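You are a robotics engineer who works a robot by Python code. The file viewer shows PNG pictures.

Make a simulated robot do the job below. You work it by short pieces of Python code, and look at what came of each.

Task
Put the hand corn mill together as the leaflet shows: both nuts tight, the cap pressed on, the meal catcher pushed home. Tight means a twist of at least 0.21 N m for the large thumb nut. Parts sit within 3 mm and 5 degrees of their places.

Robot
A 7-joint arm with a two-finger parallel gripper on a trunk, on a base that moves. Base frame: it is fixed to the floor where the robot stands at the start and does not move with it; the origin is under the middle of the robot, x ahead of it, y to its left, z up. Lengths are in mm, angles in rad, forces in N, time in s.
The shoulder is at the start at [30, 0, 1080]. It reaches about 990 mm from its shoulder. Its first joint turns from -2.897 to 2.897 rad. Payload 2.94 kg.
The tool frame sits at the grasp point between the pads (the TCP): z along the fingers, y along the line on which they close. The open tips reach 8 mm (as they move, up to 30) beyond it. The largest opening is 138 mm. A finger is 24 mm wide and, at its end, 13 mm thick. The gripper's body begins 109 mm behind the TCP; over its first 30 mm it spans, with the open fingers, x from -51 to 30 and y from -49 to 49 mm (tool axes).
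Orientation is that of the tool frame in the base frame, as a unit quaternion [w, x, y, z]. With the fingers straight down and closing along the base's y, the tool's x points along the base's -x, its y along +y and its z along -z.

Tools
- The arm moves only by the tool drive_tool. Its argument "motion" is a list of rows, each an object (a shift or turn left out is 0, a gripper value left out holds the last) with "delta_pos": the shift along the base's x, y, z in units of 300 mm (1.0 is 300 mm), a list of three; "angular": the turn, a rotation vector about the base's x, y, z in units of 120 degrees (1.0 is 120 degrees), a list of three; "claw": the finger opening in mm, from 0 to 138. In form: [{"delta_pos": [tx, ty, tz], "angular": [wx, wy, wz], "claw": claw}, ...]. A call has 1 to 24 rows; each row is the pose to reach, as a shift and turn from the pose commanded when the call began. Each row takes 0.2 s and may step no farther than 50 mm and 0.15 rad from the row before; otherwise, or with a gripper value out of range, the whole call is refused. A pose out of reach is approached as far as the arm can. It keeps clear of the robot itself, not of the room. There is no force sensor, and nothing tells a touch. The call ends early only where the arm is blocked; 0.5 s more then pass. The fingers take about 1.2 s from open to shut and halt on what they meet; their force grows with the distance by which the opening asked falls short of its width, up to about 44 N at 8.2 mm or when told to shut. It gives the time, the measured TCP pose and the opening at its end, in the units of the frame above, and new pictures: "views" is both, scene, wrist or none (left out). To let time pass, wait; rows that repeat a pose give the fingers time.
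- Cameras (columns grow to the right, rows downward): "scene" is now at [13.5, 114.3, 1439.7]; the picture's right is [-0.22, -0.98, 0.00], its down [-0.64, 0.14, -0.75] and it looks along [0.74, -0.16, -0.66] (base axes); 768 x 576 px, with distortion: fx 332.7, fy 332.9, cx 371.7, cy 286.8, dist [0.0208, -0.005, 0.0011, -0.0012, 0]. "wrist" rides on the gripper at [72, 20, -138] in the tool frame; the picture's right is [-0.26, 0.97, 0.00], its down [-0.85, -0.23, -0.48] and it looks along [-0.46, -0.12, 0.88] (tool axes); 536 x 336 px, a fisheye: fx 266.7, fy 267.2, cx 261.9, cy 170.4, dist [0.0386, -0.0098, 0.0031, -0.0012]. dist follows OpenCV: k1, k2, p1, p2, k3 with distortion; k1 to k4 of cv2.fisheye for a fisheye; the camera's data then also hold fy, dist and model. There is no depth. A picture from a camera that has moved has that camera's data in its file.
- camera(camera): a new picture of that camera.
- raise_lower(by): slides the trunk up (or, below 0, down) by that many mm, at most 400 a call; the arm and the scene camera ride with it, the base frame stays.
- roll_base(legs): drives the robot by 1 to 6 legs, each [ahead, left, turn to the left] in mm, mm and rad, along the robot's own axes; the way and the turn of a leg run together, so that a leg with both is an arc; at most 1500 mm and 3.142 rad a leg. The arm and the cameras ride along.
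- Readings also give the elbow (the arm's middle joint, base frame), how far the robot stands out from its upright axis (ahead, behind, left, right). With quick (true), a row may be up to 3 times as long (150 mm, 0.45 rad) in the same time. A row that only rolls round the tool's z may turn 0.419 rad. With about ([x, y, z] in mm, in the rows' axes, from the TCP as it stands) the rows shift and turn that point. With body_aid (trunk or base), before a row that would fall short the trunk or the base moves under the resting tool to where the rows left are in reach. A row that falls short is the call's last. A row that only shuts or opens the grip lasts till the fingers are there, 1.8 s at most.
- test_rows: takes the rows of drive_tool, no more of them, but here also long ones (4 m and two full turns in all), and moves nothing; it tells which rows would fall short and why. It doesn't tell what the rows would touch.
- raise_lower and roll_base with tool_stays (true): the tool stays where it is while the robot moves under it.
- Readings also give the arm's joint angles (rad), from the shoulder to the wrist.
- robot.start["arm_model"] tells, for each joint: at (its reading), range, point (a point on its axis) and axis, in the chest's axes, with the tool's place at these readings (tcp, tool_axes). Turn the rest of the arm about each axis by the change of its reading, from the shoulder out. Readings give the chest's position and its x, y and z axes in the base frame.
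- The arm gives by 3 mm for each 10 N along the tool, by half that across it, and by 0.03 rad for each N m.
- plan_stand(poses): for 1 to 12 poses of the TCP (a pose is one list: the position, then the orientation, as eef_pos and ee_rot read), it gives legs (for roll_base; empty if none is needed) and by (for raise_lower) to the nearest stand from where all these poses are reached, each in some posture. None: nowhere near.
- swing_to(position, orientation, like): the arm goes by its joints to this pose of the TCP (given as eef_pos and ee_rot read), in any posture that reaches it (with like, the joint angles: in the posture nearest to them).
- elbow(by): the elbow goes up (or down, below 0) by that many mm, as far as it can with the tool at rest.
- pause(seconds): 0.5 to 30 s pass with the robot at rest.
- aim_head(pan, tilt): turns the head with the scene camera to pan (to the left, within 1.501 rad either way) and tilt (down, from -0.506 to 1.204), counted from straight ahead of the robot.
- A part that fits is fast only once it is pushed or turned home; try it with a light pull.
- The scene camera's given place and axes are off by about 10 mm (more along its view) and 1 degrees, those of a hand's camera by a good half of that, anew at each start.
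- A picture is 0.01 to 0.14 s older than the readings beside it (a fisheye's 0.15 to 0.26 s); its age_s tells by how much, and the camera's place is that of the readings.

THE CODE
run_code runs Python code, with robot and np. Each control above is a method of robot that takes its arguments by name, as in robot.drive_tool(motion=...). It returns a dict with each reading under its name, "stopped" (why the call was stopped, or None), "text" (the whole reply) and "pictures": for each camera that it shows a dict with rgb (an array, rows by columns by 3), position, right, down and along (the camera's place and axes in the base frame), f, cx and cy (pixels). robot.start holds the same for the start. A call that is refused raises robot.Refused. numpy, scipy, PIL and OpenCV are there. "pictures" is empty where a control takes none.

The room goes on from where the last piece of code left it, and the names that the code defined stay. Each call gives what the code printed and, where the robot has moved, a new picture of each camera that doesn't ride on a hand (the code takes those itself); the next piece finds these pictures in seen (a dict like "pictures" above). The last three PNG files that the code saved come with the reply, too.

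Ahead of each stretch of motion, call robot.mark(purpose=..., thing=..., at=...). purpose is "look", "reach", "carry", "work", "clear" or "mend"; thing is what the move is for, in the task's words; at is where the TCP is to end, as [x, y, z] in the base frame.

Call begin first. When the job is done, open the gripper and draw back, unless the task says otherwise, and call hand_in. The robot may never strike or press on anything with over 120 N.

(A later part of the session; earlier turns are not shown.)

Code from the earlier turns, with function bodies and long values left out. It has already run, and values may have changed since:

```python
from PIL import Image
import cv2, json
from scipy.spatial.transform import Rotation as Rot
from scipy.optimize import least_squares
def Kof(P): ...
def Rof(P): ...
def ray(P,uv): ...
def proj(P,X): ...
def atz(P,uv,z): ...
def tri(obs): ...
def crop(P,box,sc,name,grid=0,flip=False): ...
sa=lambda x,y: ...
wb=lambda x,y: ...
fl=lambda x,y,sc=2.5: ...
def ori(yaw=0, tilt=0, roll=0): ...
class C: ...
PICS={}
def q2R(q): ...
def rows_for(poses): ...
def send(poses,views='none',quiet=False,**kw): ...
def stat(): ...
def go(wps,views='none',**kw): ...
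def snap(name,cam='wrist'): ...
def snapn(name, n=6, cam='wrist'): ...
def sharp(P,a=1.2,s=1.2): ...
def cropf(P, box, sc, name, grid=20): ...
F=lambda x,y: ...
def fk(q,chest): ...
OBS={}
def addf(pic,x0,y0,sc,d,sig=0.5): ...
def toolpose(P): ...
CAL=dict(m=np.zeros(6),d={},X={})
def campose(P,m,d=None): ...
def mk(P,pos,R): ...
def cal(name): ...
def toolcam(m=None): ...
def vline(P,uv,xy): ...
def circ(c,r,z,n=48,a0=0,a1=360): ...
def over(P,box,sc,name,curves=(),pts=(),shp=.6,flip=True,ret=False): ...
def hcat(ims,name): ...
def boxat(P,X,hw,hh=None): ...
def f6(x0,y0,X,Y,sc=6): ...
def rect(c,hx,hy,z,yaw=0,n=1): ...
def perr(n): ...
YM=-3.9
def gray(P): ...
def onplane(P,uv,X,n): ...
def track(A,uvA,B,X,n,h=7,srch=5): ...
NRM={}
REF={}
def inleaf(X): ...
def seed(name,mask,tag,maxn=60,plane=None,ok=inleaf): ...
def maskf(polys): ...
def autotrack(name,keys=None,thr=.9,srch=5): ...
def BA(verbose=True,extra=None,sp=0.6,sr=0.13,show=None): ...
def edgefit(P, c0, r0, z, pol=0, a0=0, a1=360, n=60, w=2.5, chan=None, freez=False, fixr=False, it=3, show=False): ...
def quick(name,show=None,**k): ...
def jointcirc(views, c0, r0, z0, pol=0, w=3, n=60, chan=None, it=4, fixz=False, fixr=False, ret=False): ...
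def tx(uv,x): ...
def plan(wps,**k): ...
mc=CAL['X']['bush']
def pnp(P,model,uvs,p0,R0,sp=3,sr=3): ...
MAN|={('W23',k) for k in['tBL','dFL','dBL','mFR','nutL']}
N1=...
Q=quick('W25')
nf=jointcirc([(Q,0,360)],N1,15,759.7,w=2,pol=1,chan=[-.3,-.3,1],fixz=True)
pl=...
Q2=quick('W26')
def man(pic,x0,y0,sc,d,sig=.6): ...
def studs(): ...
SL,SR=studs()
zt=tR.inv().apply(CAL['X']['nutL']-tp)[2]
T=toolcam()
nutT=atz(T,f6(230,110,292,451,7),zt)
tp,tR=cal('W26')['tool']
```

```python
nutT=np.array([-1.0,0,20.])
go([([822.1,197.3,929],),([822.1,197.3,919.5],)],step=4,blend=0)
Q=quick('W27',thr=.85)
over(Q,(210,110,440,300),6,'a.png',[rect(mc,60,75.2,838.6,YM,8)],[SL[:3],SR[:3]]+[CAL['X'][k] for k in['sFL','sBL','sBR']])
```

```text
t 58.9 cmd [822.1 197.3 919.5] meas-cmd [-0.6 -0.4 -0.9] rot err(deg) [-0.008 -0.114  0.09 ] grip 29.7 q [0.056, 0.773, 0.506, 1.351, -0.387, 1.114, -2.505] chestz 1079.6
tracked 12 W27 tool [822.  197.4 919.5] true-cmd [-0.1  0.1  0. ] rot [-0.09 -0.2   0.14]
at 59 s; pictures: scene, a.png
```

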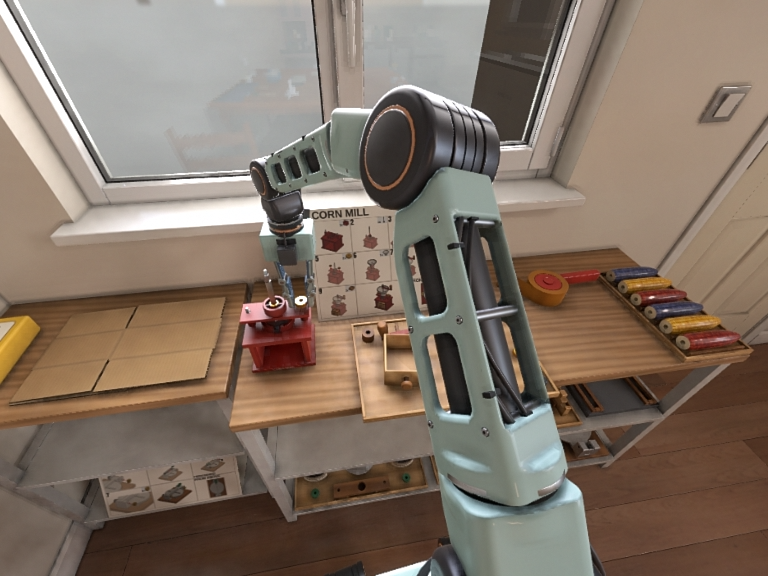

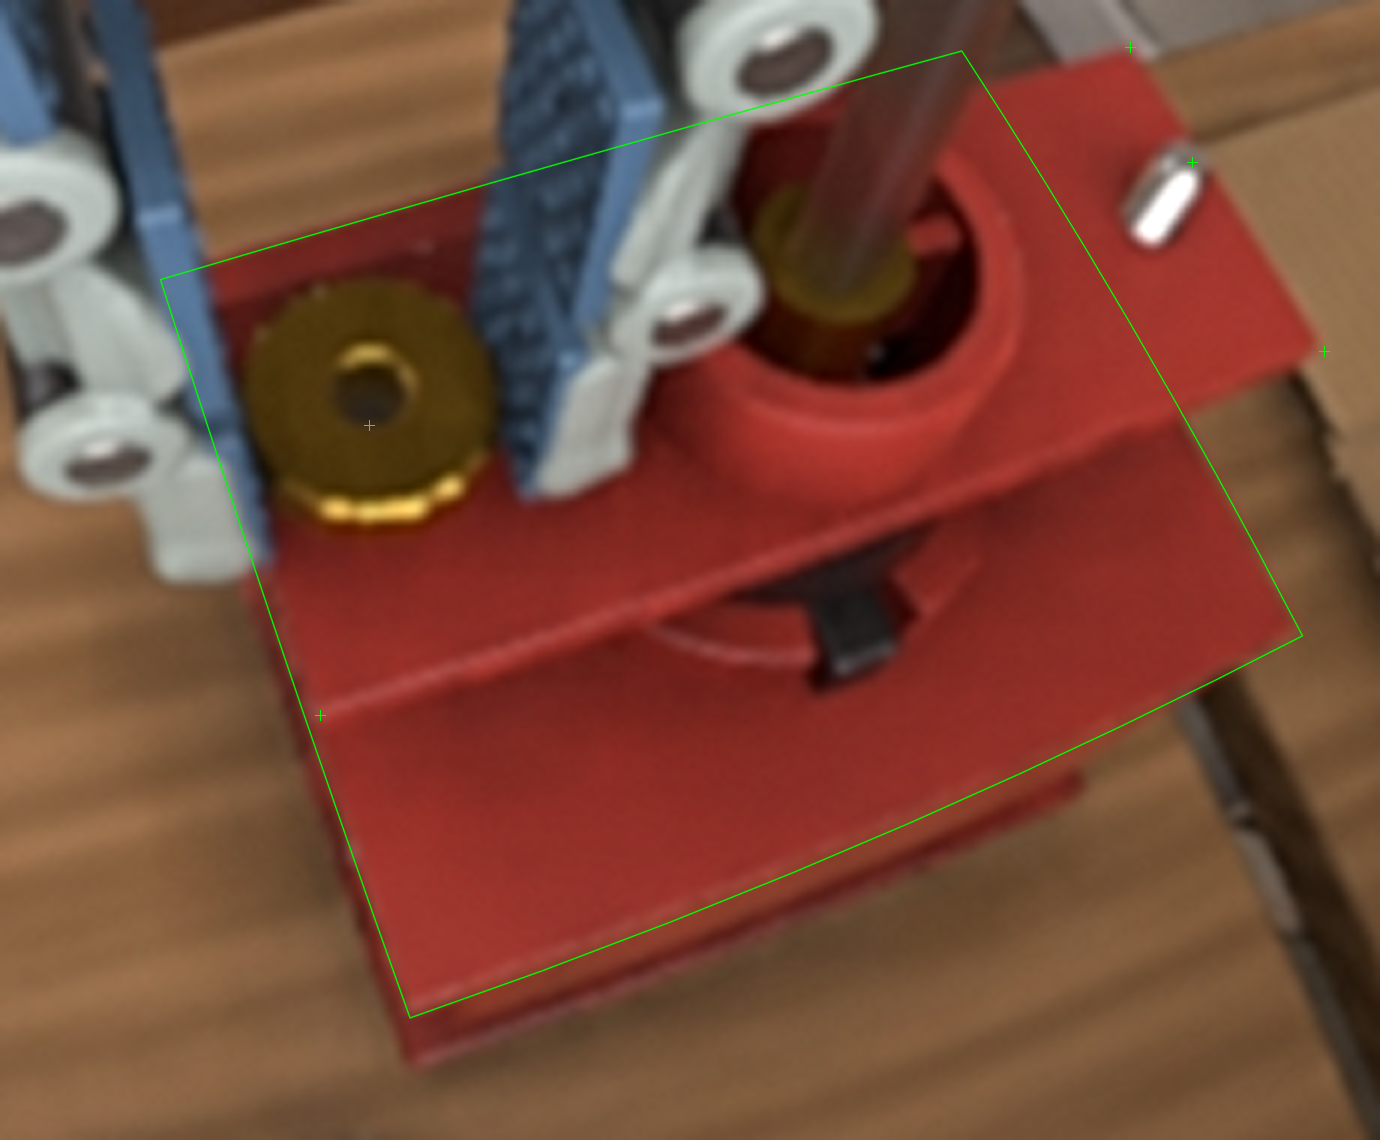

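```python
go([([822.3,197.0,912],)],step=4)
Q=quick('W28',thr=.85)
over(Q,(210,110,440,300),6,'a.png',[rect(mc,60,75.2,838.6,YM,8)],[SL[:3],SR[:3]]+[CAL['X'][k] for k in['sFL','sBL','sBR']])
```

```text
t 59.8 cmd [822.3 197.  912. ] meas-cmd [ 0.  -0.1  5.8] rot err(deg) [ 0.09  -0.351  0.204] grip 29.7 q [0.056, 0.778, 0.506, 1.347, -0.391, 1.108, -2.505] chestz 1080.1
tracked 12 W28 tool [822.  197.2 918.4] true-cmd [-0.3  0.2  6.4] rot [-0.03 -0.32  0.21]
at 60 s; pictures: scene, a.png
```

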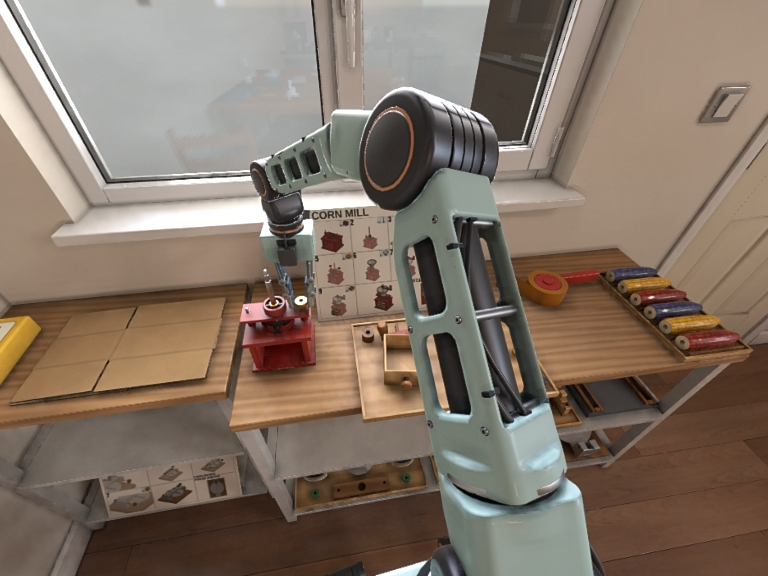

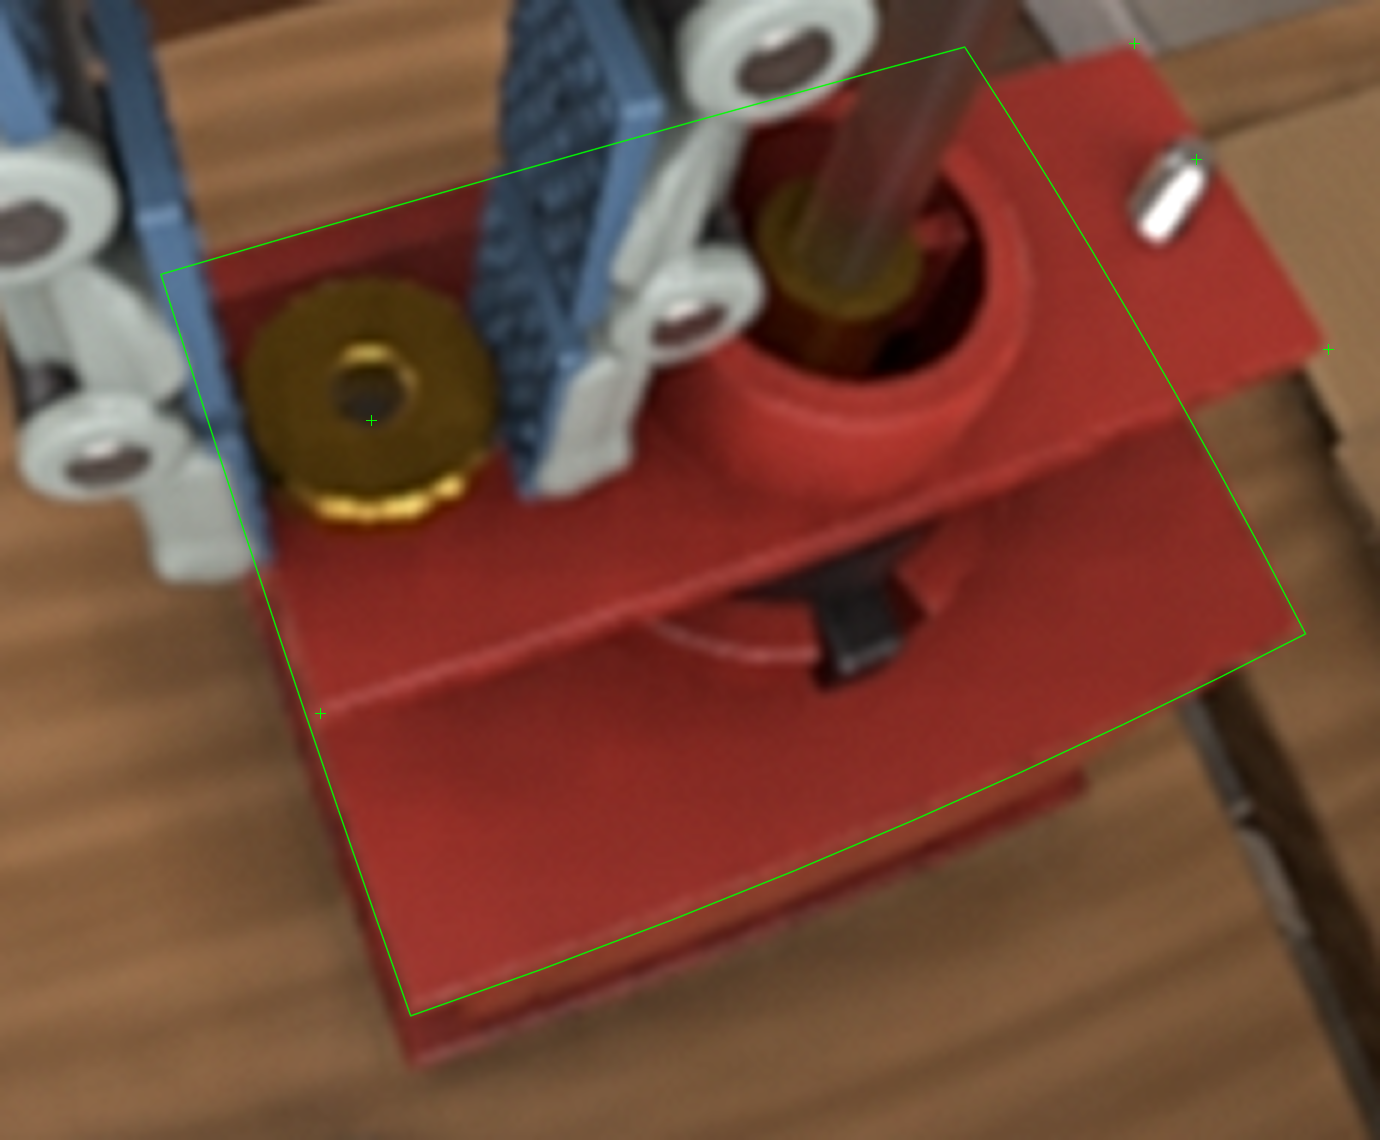

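```python
def twist(axis_xy,y0,y1,z0,z1,nT,step=8.4,claw=None):
    n=int(np.ceil(abs(y1-y0)/step));ps=[]
    for i in range(1,n+1):
        R=ori(y0+(y1-y0)*i/n);o=R.apply(nT);ps.append((np.array([axis_xy[0]-o[0],axis_xy[1]-o[1],z0+(z1-z0)*i/n]),R,claw))
    return ps
AX=np.array([821.3,197.0])
robot.mark(purpose='work',thing='first thumb nut',at=[821.4,197,913])
send(twist(AX,172,-4,915.5,914,nutT))
Q=quick('W29')
over(Q,(130,60,420,320),4.5,'a.png',[rect(mc,60,75.2,838.6,YM,8)],[SL[:3],SR[:3]]+[CAL['X'][k] for k in['sFL','sBL','sBR','sFR']])
```

```text
t 64.4 cmd [820.302 197.07  914.   ] meas-cmd [-0.402 -0.07   3.6  ] rot err(deg) [ 0.103 -0.348  0.101] grip 29.7 q [-0.363, 0.723, -0.175, 1.361, 0.131, 1.065, 0.236] chestz 1079.5
tracked 25 W29 tool [820.6 197.3 916.5] true-cmd [0.3 0.2 2.5] rot [ 0.03 -0.26  1.27]
at 64 s; pictures: scene, a.png
```

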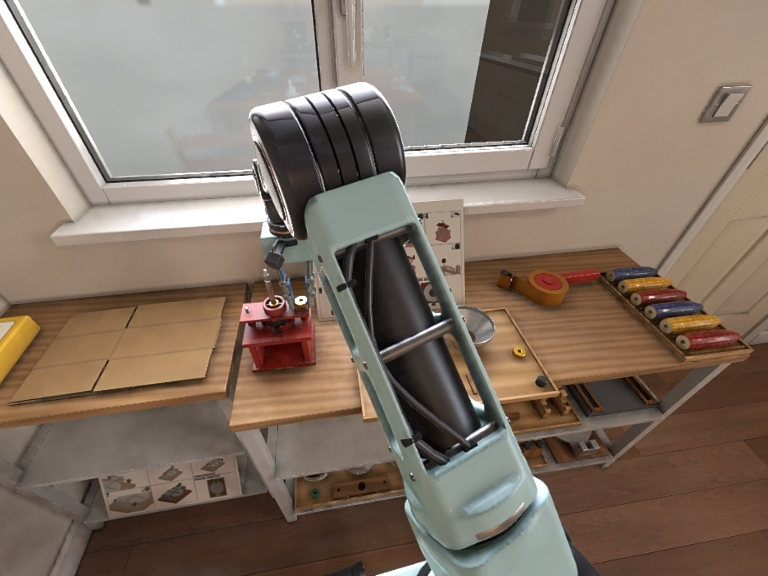

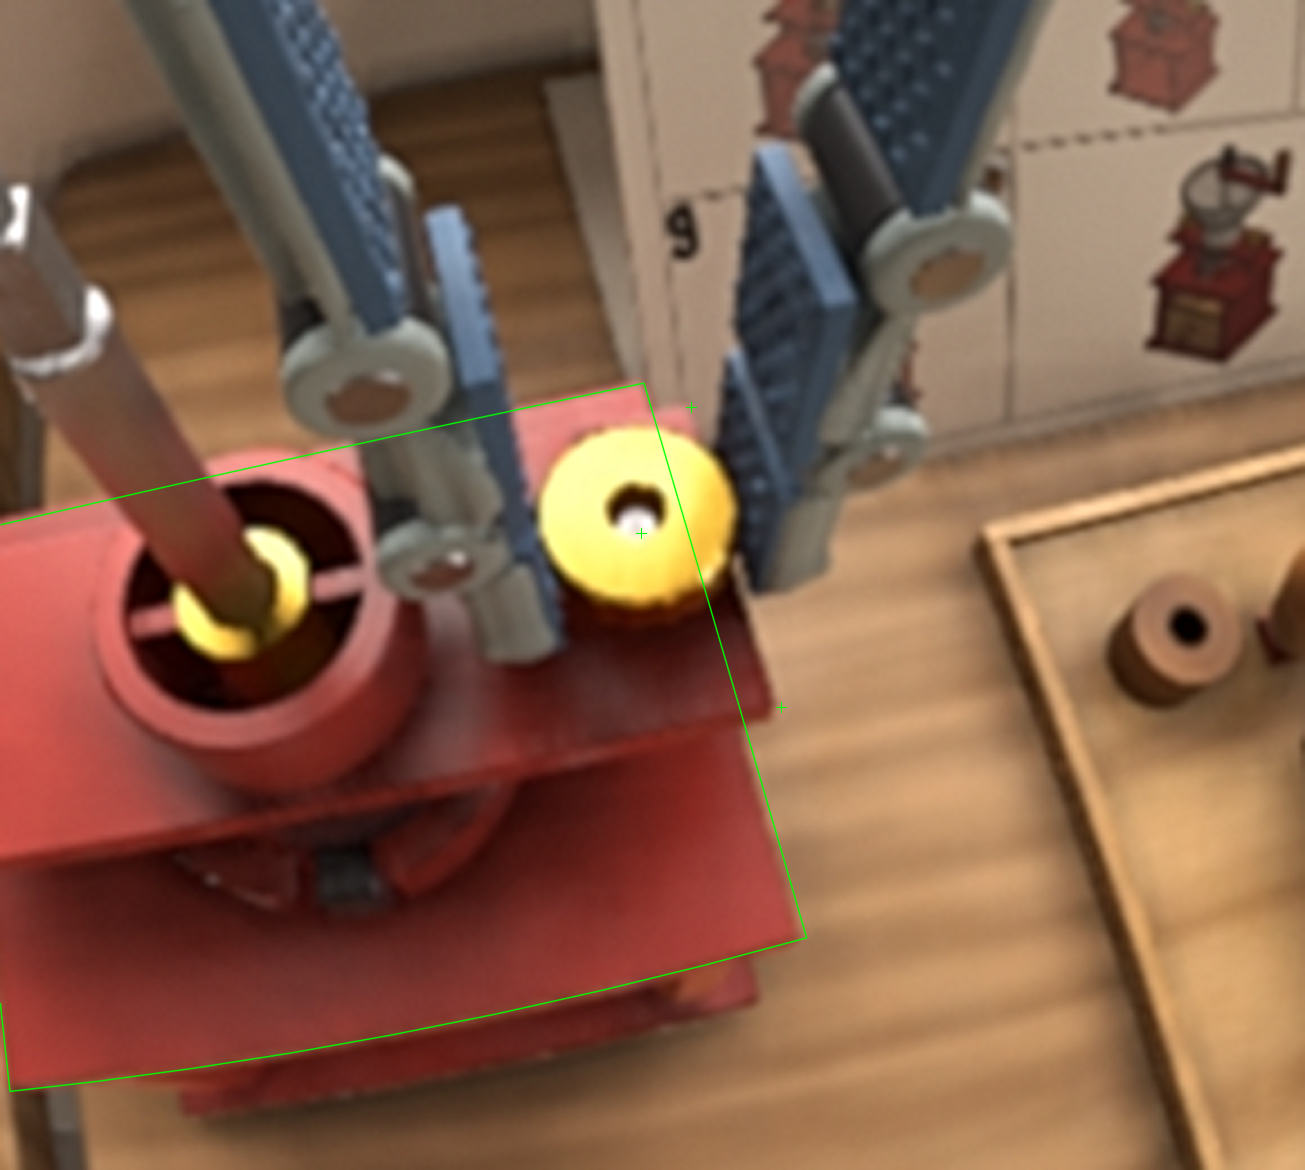

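```python
print(CAL['d']['W29'],PICS['W29']['age_s'])
def drop(name):
    for k in [k for k in OBS if k[0]==name]: del OBS[k]
    CAL['d'].pop(name,None);PICS[name].pop('tp',None)
old=PICS['W29']['rgb'].copy();drop('W29')
import time
_snapn=snapn
def snapn(name,n=5,cam='wrist'):
    time.sleep(.35);return _snapn(name,n,cam)
Q=quick('W29');print(CAL['d']['W29'],np.abs(old.astype(float)-PICS['W29']['rgb']).mean())
print([ (k,(proj(Q,CAL['X'][k])-OBS[('W29',k)][0]).round(1).tolist()) for k in CAL['X'] if ('W29',k) in OBS and k[0]!='L'])
```

```text
[ 1.278  0.788 -0.833 -0.035 -0.008  1.116] 0.193
tracked 28 W29 tool [820.7 197.3 916.5] true-cmd [0.4 0.2 2.5] rot [ 0.02 -0.26  1.27]
[ 1.309  0.799 -0.88  -0.042 -0.008  1.11 ] 0.8640299247808576
[('bFR', [-1.1, -0.5]), ('bFL', [-1.2, -1.4]), ('tBL', [-0.0, 0.5]), ('crank', [0.1, 0.0]), ('hold', [-0.4, -0.4])]
at 64 s; pictures: none, as the robot has not moved
```

```python
def unwrap(name,nT=None,a0=-80,a1=110):
    nT=nutT if nT is None else nT
    T=toolcam();im=PICS[name]['rgb'];a=np.radians(np.arange(a0,a1,.25));rows=[]
    prof=[(r,0) for r in np.arange(11,14,.1)]+[(14+t,t) for t in np.arange(0,1,.07)]+[(15,z) for z in np.arange(1,10,.1)]
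    for r_,z in prof:
        uv=proj(T,np.c_[nT[0]+r_*np.cos(a),nT[1]+r_*np.sin(a),np.full(len(a),nT[2]+z)]).astype(np.float32)
        rows.append(cv2.remap(im,uv[None,:,0].copy(),uv[None,:,1].copy(),cv2.INTER_CUBIC)[0])
    o=np.array(rows).astype(float);o=(o/255)**.6*255
    return o.astype(np.uint8)
Image.fromarray(cv2.resize(np.vstack([np.pad(unwrap(n),((0,4),(0,0),(0,0))) for n in['W25','W26','W28','W29']]),None,fx=1.8,fy=1.8)).save('a.png')
hcat([over(cal(n),(242,150,302,210),12,'',[],ret=True,shp=1.2) for n in['W25','W29']],'b.png')
```

```text
at 64 s; pictures: a.png, b.png
```

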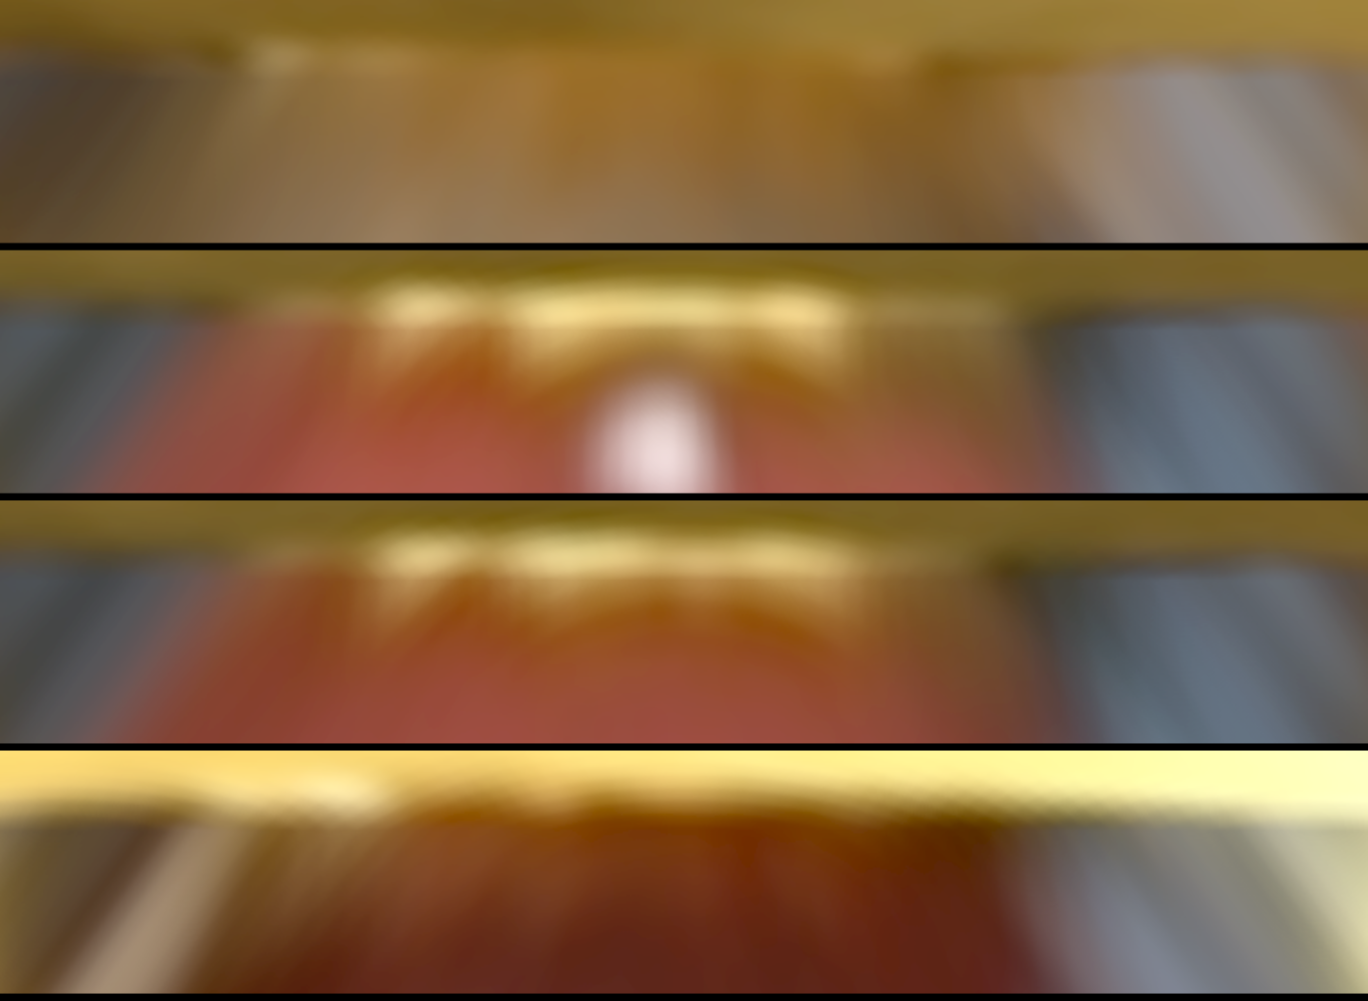

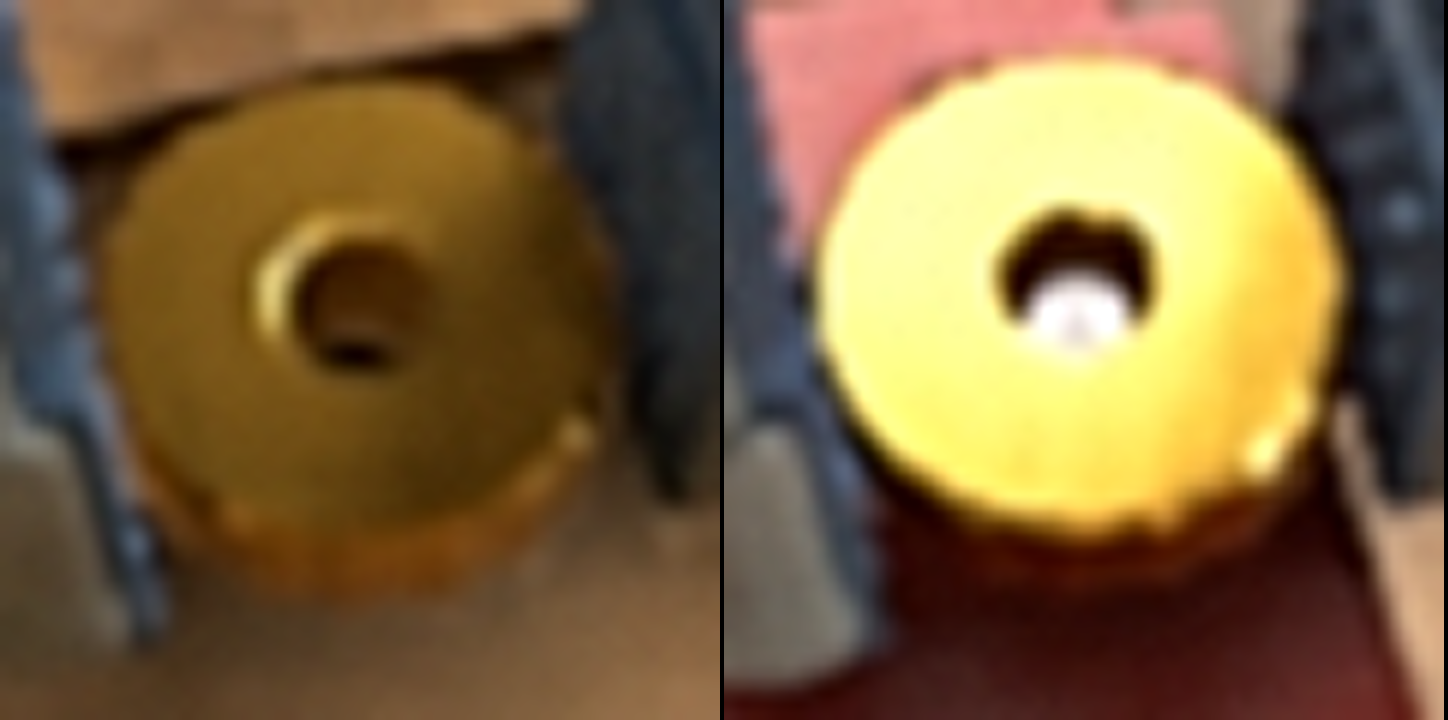

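```python
def nutz(name,S,R=14.6,a0=0,a1=360):
    Q=cal(name);tp,tR=Q['tool'];z=tp[2]-20;c=(tp+tR.apply(nutT))[:2]
    for _ in range(2):
        e=jointcirc([(Q,a0,a1)],c,R,z,w=1.5,pol=0,fixz=True,n=90)
        uv=proj(Q,e[:3]);X=vline(Q,uv,S[:2]);c=e[:2]
    return e,X,tR.inv().apply(e[:3]-tp),F(*uv)
for n in['W26','W27','W28','W29']: print(n,*nutz(n,SR))
hcat([over(cal(n),(242,150,302,210),8,'',[circ(nutz(n,SR)[0],nutz(n,SR)[0][3],nutz(n,SR)[0][2]),circ(SR,3.2,SR[2])],ret=True,shp=.5) for n in['W27','W28','W29']],'b.png')
crop(seen['scene'],(235,265,325,335),14,'a.png')
```

```text
W26 [821.161 196.123 914.582  14.95    0.215  92.   ] [821.116 196.142 914.482] [-0.579  0.206 19.998] (np.float64(271.4554781857475), np.float64(175.60894229594288))
W27 [821.249 197.152 899.369  15.146   0.204  92.   ] [821.493 197.051 899.9  ] [-0.832  0.299 19.998] (np.float64(271.2223708067648), np.float64(175.31233924444496))
W28 [821.132 196.908 898.32   15.037   0.209  91.   ] [821.39  196.801 898.884] [-0.915  0.359 19.995] (np.float64(271.1027992347419), np.float64(175.22539564958936))
W29 [823.175 197.05  896.469  14.544   0.101  92.   ] [821.632 197.524 899.593] [-2.416 -0.106 20.011] (np.float64(271.1957911341459), np.float64(173.13719378718005))
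at 64 s; pictures: b.png, a.png
```

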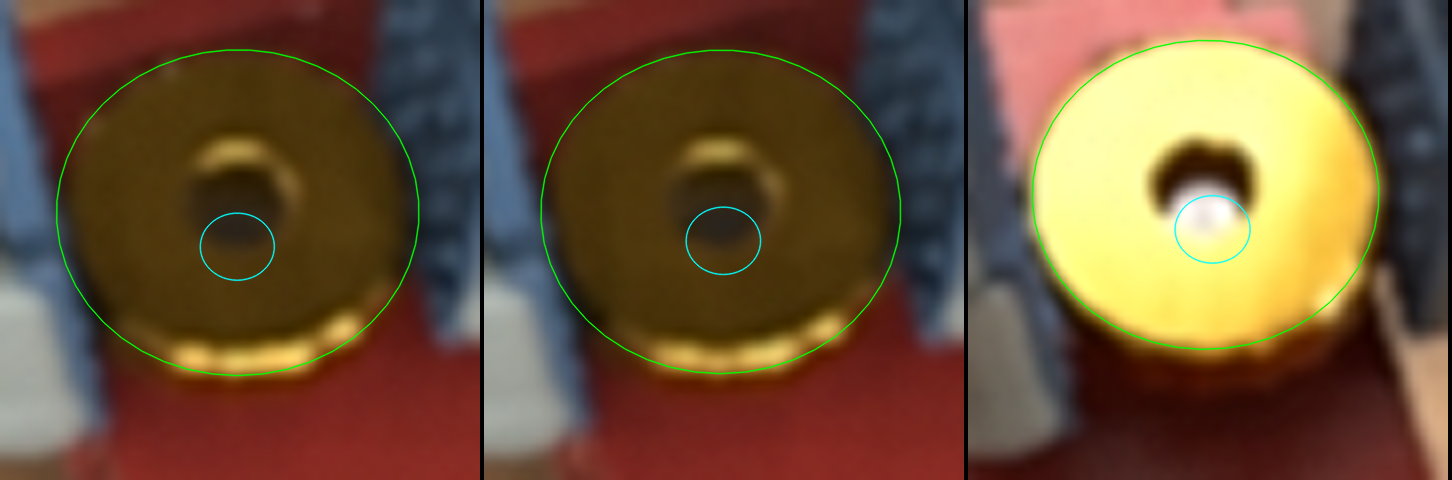

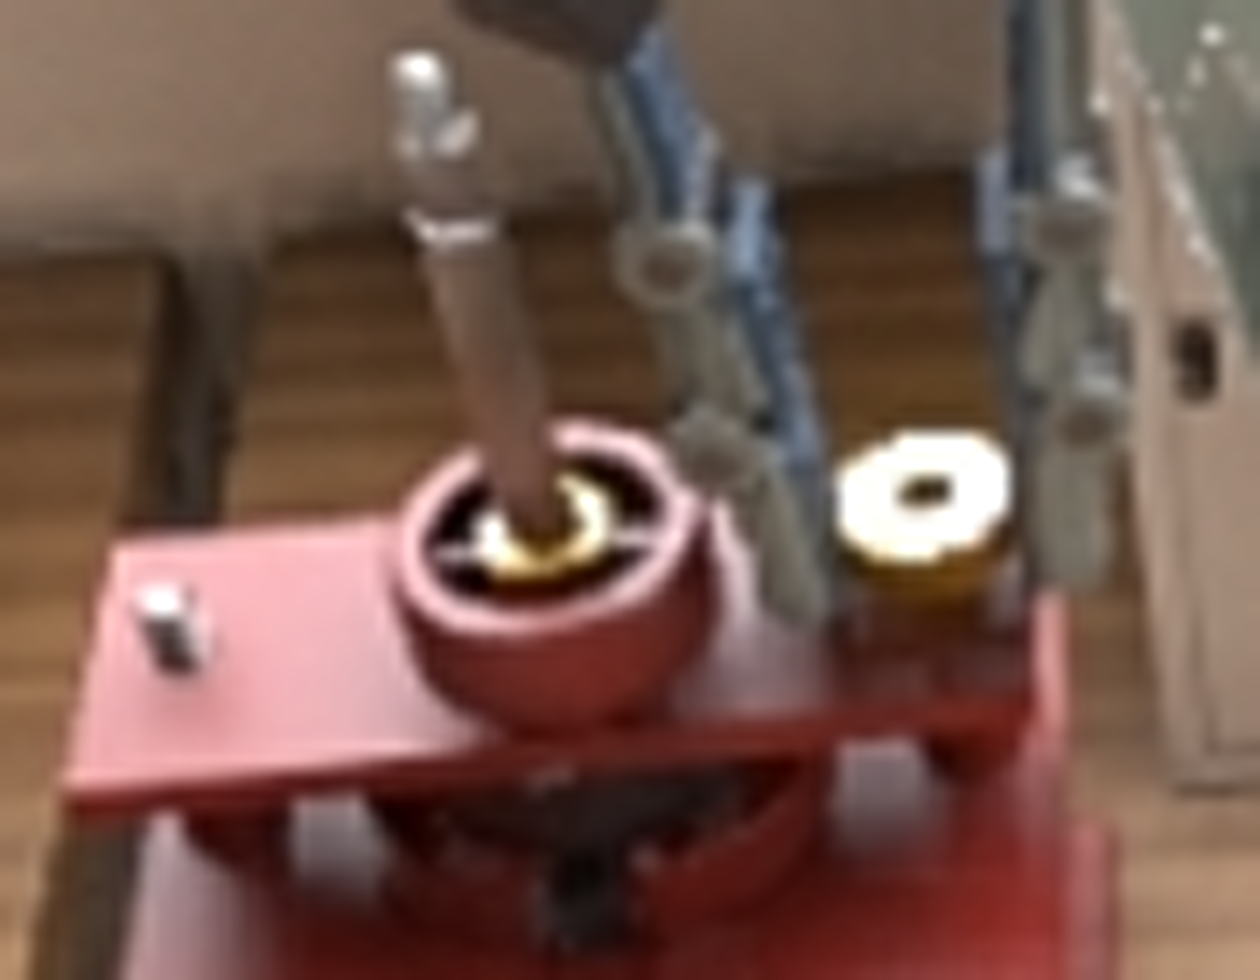

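```python
SC={'W29':snapn('S29',cam='scene')}
nutT=np.array([-1.8,0,20.])
ps=twist(AX,-4,-150,914,913.5,nutT)
print(robot.test_rows(motion=rows_for(ps))['text'])
send(ps)
Q=quick('W30',thr=.85);SC['W30']=snapn('S30',cam='scene')
over(Q,(0,0,536,336),3,'a.png',[rect(mc,60,75.2,838.6,YM,8),rect(mc,28,75,878.6,YM,8)],[SL[:3],SR[:3]])
hcat([over(SC[n],(270,280,320,320),14,'',flip=False,ret=True) for n in['W29','W30']],'b.png')
```

```text
every row is in reach
t 68.5 cmd [822.859 197.9   913.5  ] meas-cmd [-1.359  0.3    1.8  ] rot err(deg) [-0.111 -0.03   0.128] grip 29.7 q [-0.682, 0.843, -0.726, 1.346, 0.569, 1.164, 2.517] chestz 1079.6
tracked 35 W30 tool [822.3 198.  915.5] true-cmd [-0.6  0.1  2. ] rot [-0.19 -0.1   0.57]
at 68 s; pictures: scene, a.png, b.png
```

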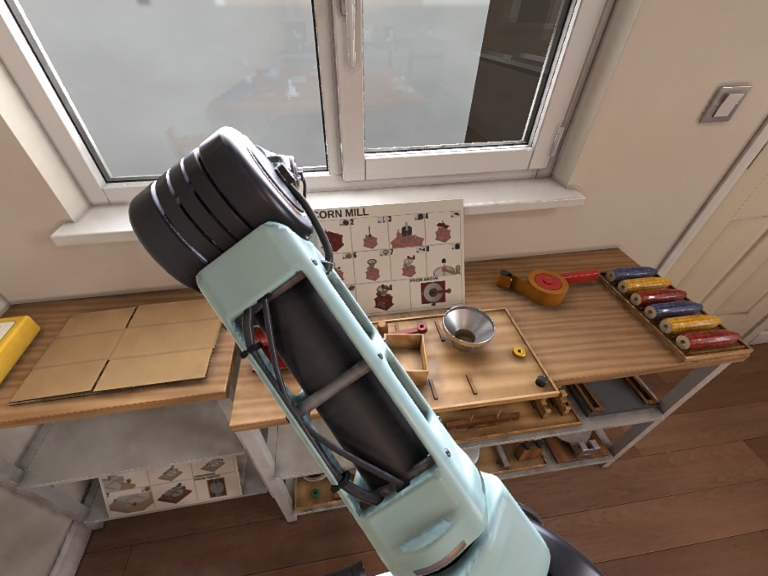

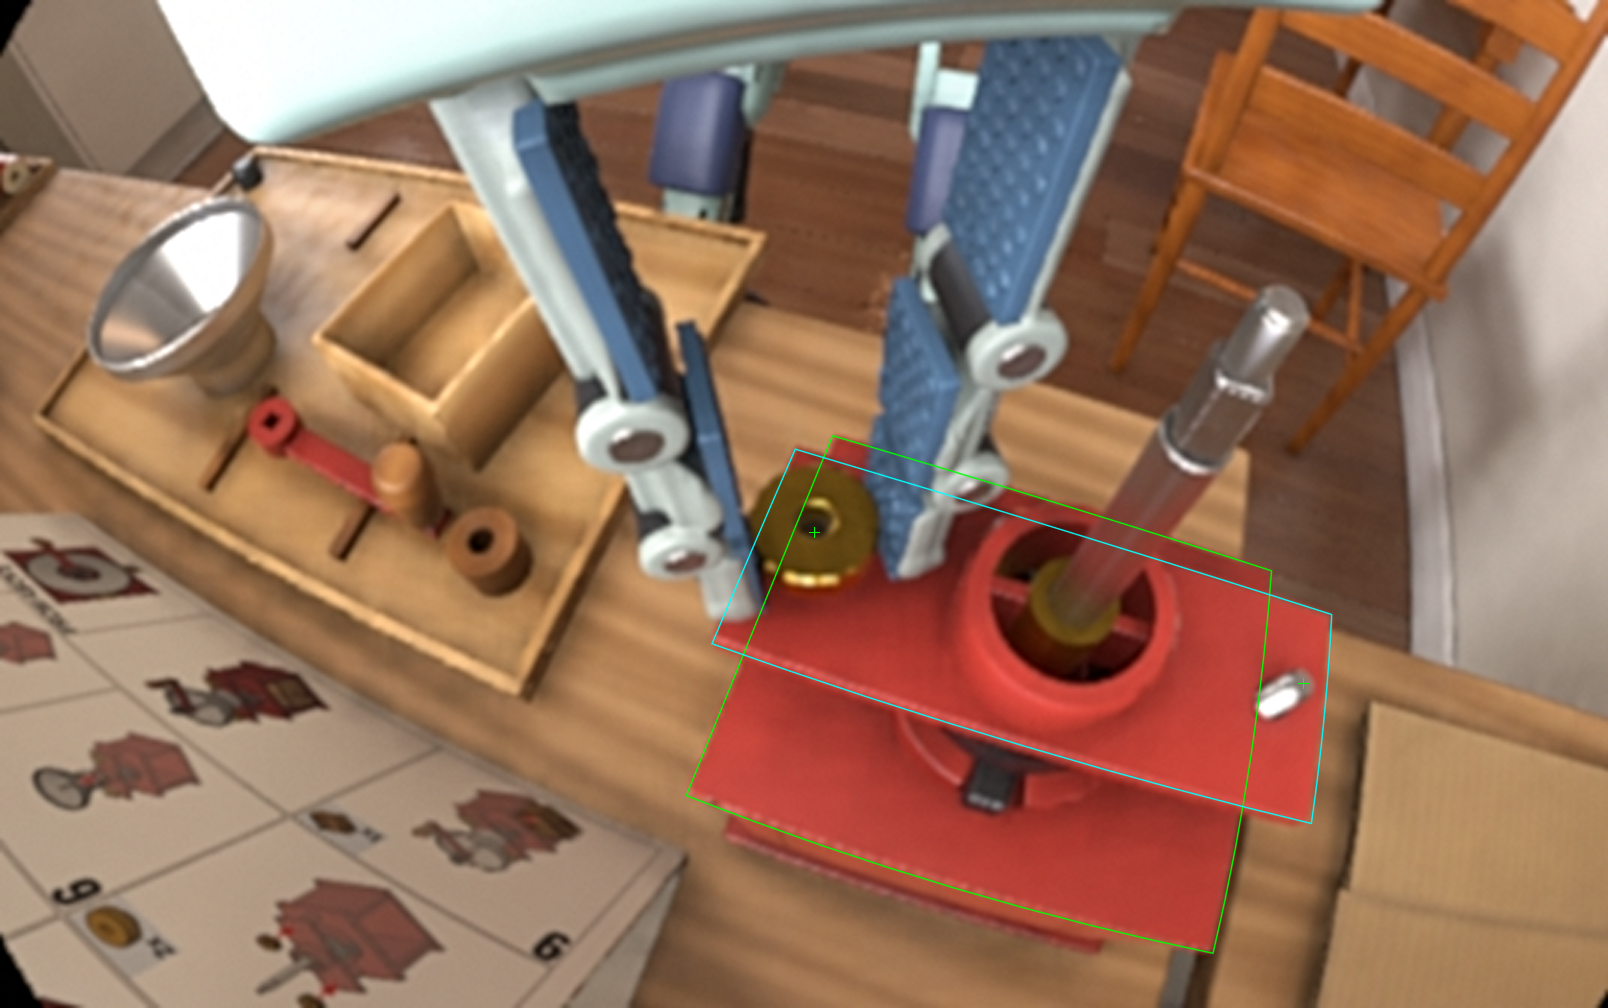

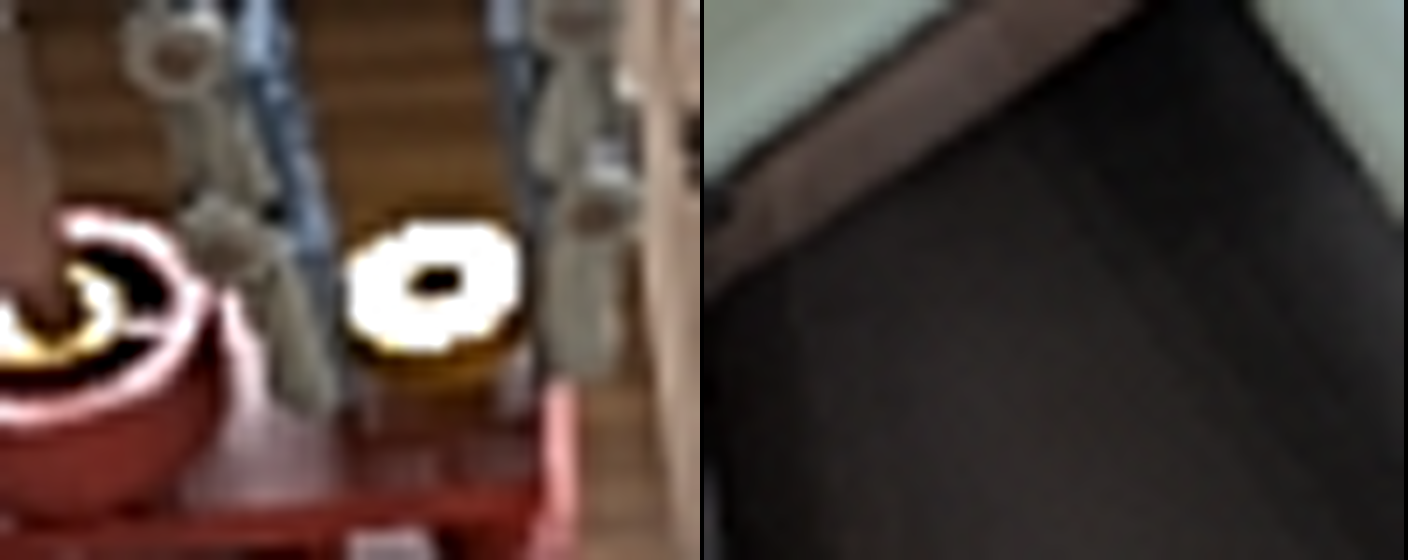

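```python
for n in['W28','W30']: print(n,*nutz(n,SR),CAL['d'][n])
hcat([over(cal(n),(236,145,306,215),10,'',[circ(SR,3.2,SR[2])],ret=True,shp=1) for n in['W28','W30']],'b.png')
def shiftof(a,b,box):
    x0,y0,x1,y1=box;A=gray(PICS[a])[::-1,::-1][y0:y1,x0:x1].copy();B=gray(PICS[b])[::-1,::-1].copy()
    wm=np.array([[1,0,x0],[0,1,y0]],np.float32);cc,wm=cv2.findTransformECC(A,B,wm,cv2.MOTION_TRANSLATION,(3,100,1e-6),None,1);return round(cc,3),wm[:,2]-[x0,y0]
print(shiftof('W28','W30',(260,163,283,185)),shiftof('W28','W30',(258,186,286,199)),shiftof('W28','W30',(215,175,250,205)))
```

```text
W28 [819.959 197.306 898.357  14.211   0.264  89.   ] [821.361 196.73  901.372] [-2.053  0.178 19.99 ] (np.float64(270.9209477906737), np.float64(173.66448945937026)) [-0.249  0.127  0.504 -0.116  0.058 -0.027]
W30 [820.93  196.796 895.497  15.013   0.206  92.   ] [821.476 196.959 896.622] [-1.758  0.237 20.001] (np.float64(270.9490342656031), np.float64(174.07225284527786)) [ 0.453 -0.186 -0.686 -0.112 -0.027  0.463]
(0.815, array([ 0.583, -1.393])) (0.844, array([-1.408, -1.501])) (0.812, array([-1.52,  0.29]))
at 68 s; pictures: b.png
```

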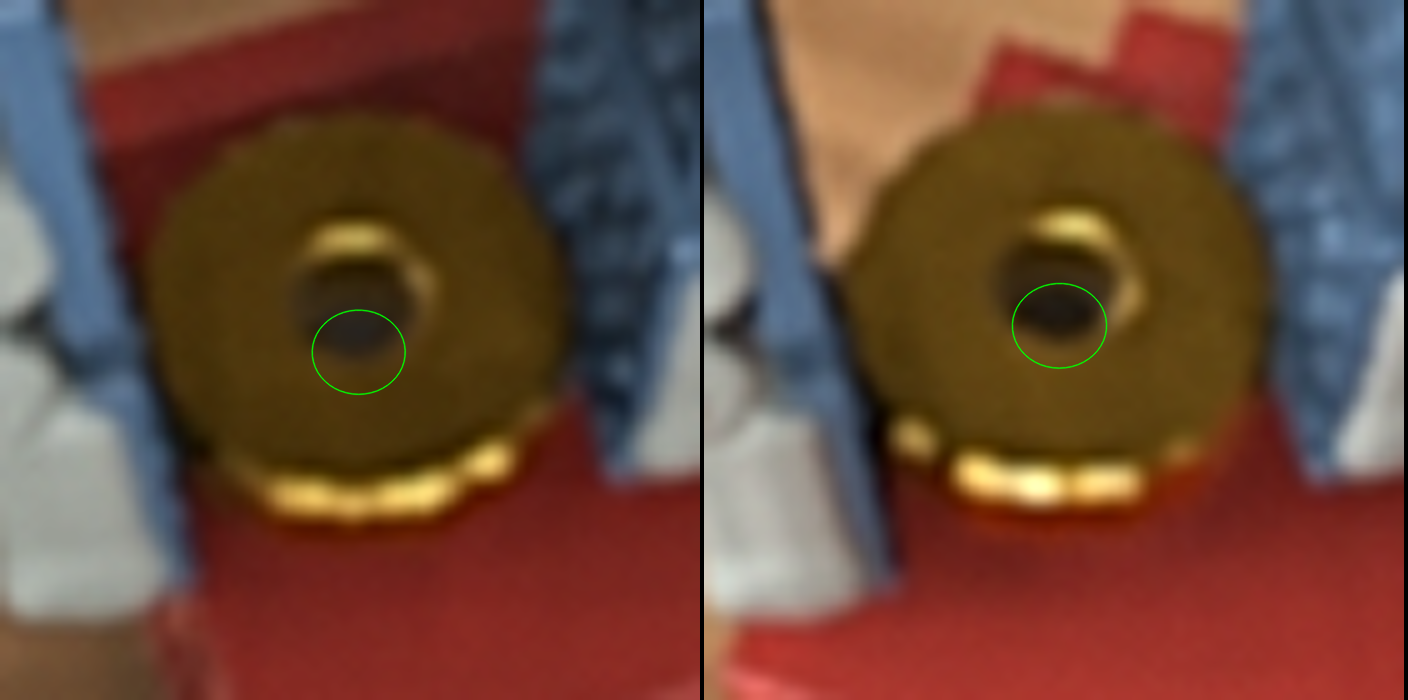

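```python
send([(C.p+[0,0,1.5],C.R,36)])
Q=quick('W31',thr=.85)
def spin(p,y0,y1,claw=None,step=23.5):
    n=int(np.ceil(abs(y1-y0)/step+.6));w=np.ones(n);w[0]=.7;w[-1]=.7;s=np.cumsum(w)/w.sum()
    return [(np.array(p,float),ori(y0+(y1-y0)*t),claw) for t in s]
up=np.array([*AX,931.])
ps=[(up,C.R,None)]+spin(up,-150,172)+[(np.array([*AX,920.]),ori(172),None),(np.array([AX[0]+.3,AX[1],916.]),ori(172),None)]
print(len(ps),robot.test_rows(motion=rows_for(ps))['text'])
send(ps)
Q=quick('W32',thr=.85);SC['W32']=snapn('S32',cam='scene')
hcat([over(cal(n),(226,135,316,225),8,'',[circ(SR,3.2,SR[2])],ret=True,shp=1) for n in['W31','W32']],'b.png')
hcat([over(SC[n],(270,280,320,320),14,'',flip=False,ret=True) for n in['W29','W32']],'a.png')
```

```text
t 69.3 cmd [822.859 197.9   915.   ] meas-cmd [ 0.041 -0.3    0.   ] rot err(deg) [-0.081 -0.14   0.018] grip 36.0 q [-0.681, 0.845, -0.726, 1.344, 0.569, 1.164, 2.519] chestz 1079.5
tracked 34 W31 tool [823.1 197.5 914.7] true-cmd [ 0.2 -0.4 -0.3] rot [-0.17 -0.09 -0.12]
18 would fall short: row 10, 11, 12, 13, 14, 15 (row 10: joint 7 at its end (1 is at the shoulder); short by 0.0 mm and 2.059 rad; another posture of the arm reaches the last pose; with body_aid the robot looks for a place from which the rows are in reach)
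t 73.3 cmd [821.6 197.  916. ] meas-cmd [-0.9  0.5 -0.4] rot err(deg) [-0.    -0.     0.204] grip 36.0 q [0.026, 0.77, 0.457, 1.347, -0.351, 1.105, -2.527] chestz 1080.0
tracked 12 W32 tool [821.8 197.7 916.7] true-cmd [0.2 0.7 0.7] rot [-0.12  0.01  0.16]
at 73 s; pictures: scene, b.png, a.png
```

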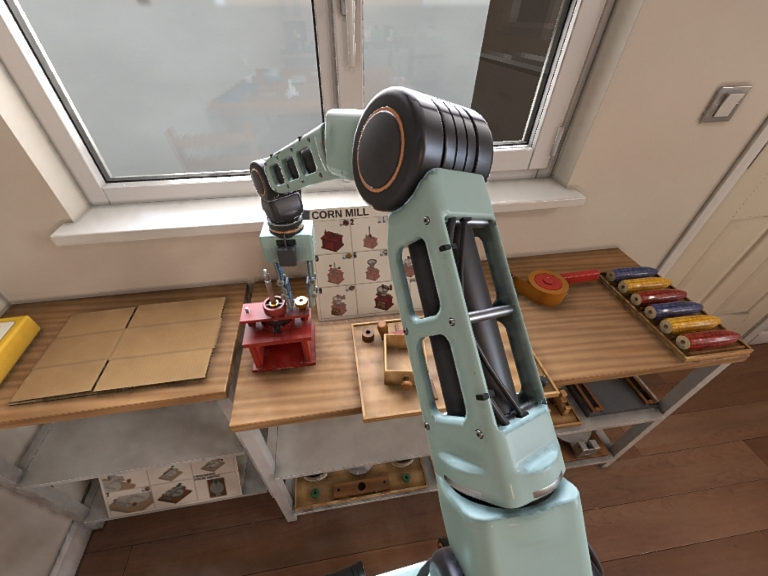

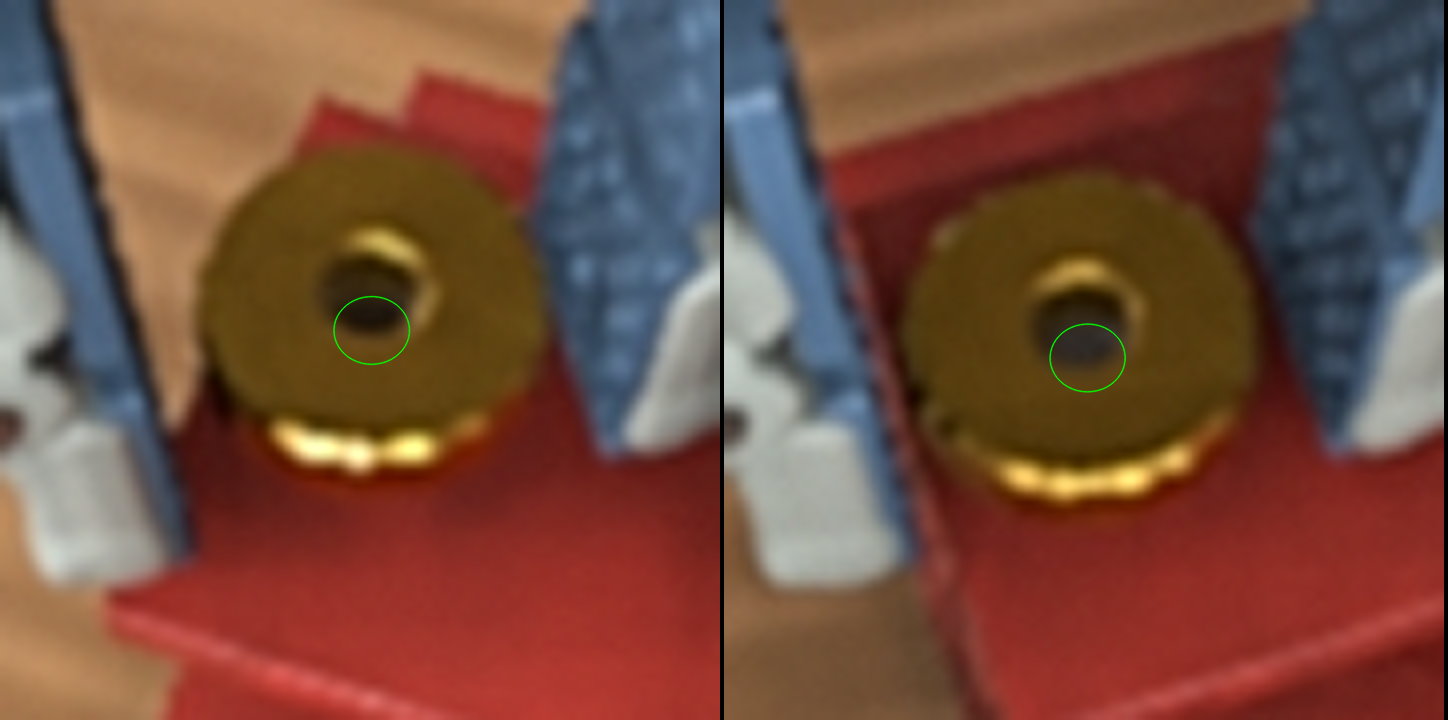

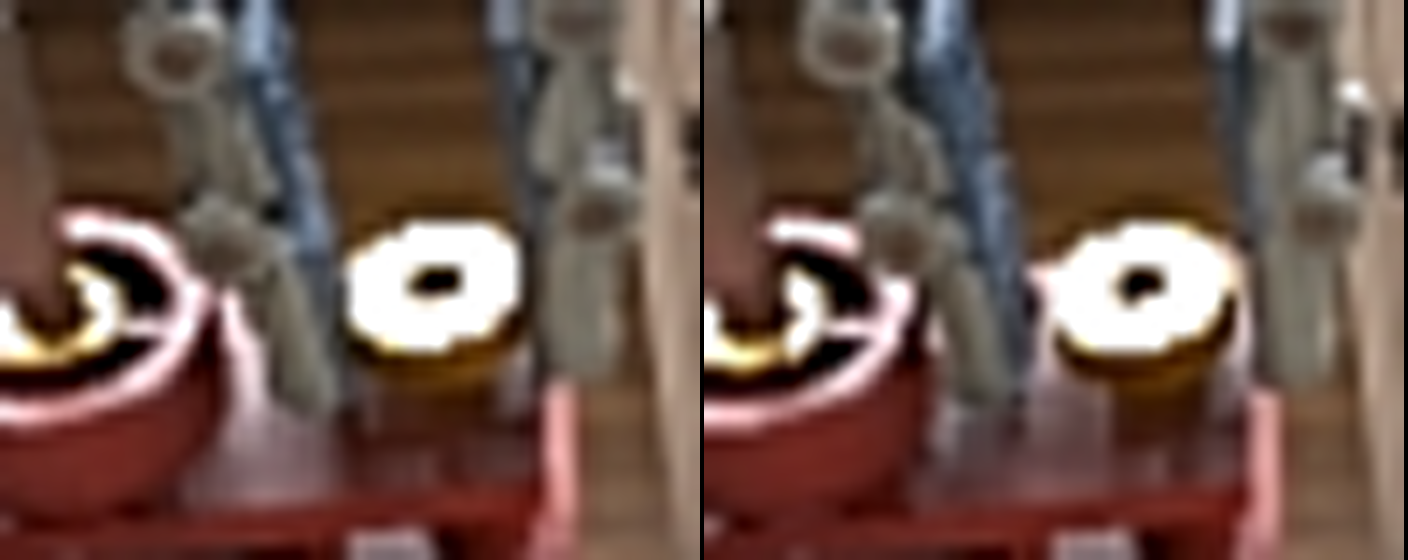

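```python
def calscene(P,thr=.85):
    P=dict(P);uv=[];XX=[]
    for it in range(2):
        uv=[];XX=[]
        if it==0:
            Sx=PICS['S1'];sc=lambda x,y:(230+(x+.5)/5-.5,190+(y+.5)/5-.5)
            d=dict(studR=(358,565),studL=(82,592),bush=(243,657),mBR=(403,551),mFL=(62,774),mFR=(407,737),nutL=(676,818),shaft=(688,487),crank=(960,681),tBL=(606,670),nutR=(1447,806),brR=(1451,958),dFL=(772,906),dFR=(990,905),l9=(451,503))
            uv=[sc(*v) for v in d.values()];XX=[CAL['X'][k] for k in d]
            f=lambda x:np.r_[(proj(mk(P,P['position']+x[:3],Rot.from_rotvec(np.radians(x[3:])).as_matrix()@Rof(P)),np.array(XX))-np.array(uv)).ravel()/.3,x[:3]/10,x[3:]]
            s=least_squares(f,np.zeros(6),loss='soft_l1');x=s.x;print(x,np.abs(s.fun[:-6]).mean()*.3)
    return mk(P,P['position']+x[:3],Rot.from_rotvec(np.radians(x[3:])).as_matrix()@Rof(P))
SCc=calscene(PICS['S1'])
def sc_(P):
    Q=dict(SCc);Q['rgb']=P['rgb'];Q.pop('g',None);return Q
print(PICS['S1']['position'],SC['W32']['position'],SC['W29']['position'])
cvs=[circ(SR,14.6,898),circ(SR,15,890),circ(SR,8,878.6),rect(mc,28,75,878.6,YM,8),circ(mc,24,898.6)]
im=SC['W32']['rgb'].astype(float);g=dict(SC['W32']);g['rgb']=((im/255)**.6*255).astype(np.uint8)
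hcat([over(sc_(g),(280,285,318,320),20,'',cvs,flip=False,ret=True),over(sc_(g),(280,285,318,320),20,'',[],flip=False,ret=True)],'a.png')
```

```text
[ 22.722  -9.651 -14.42    0.318   0.917   0.065] 0.23658186627890243
[ 235.9  164.7 1439.7] [ 236.3  164.7 1439.5] [ 235.7  164.7 1439. ]
at 73 s; pictures: a.png
```

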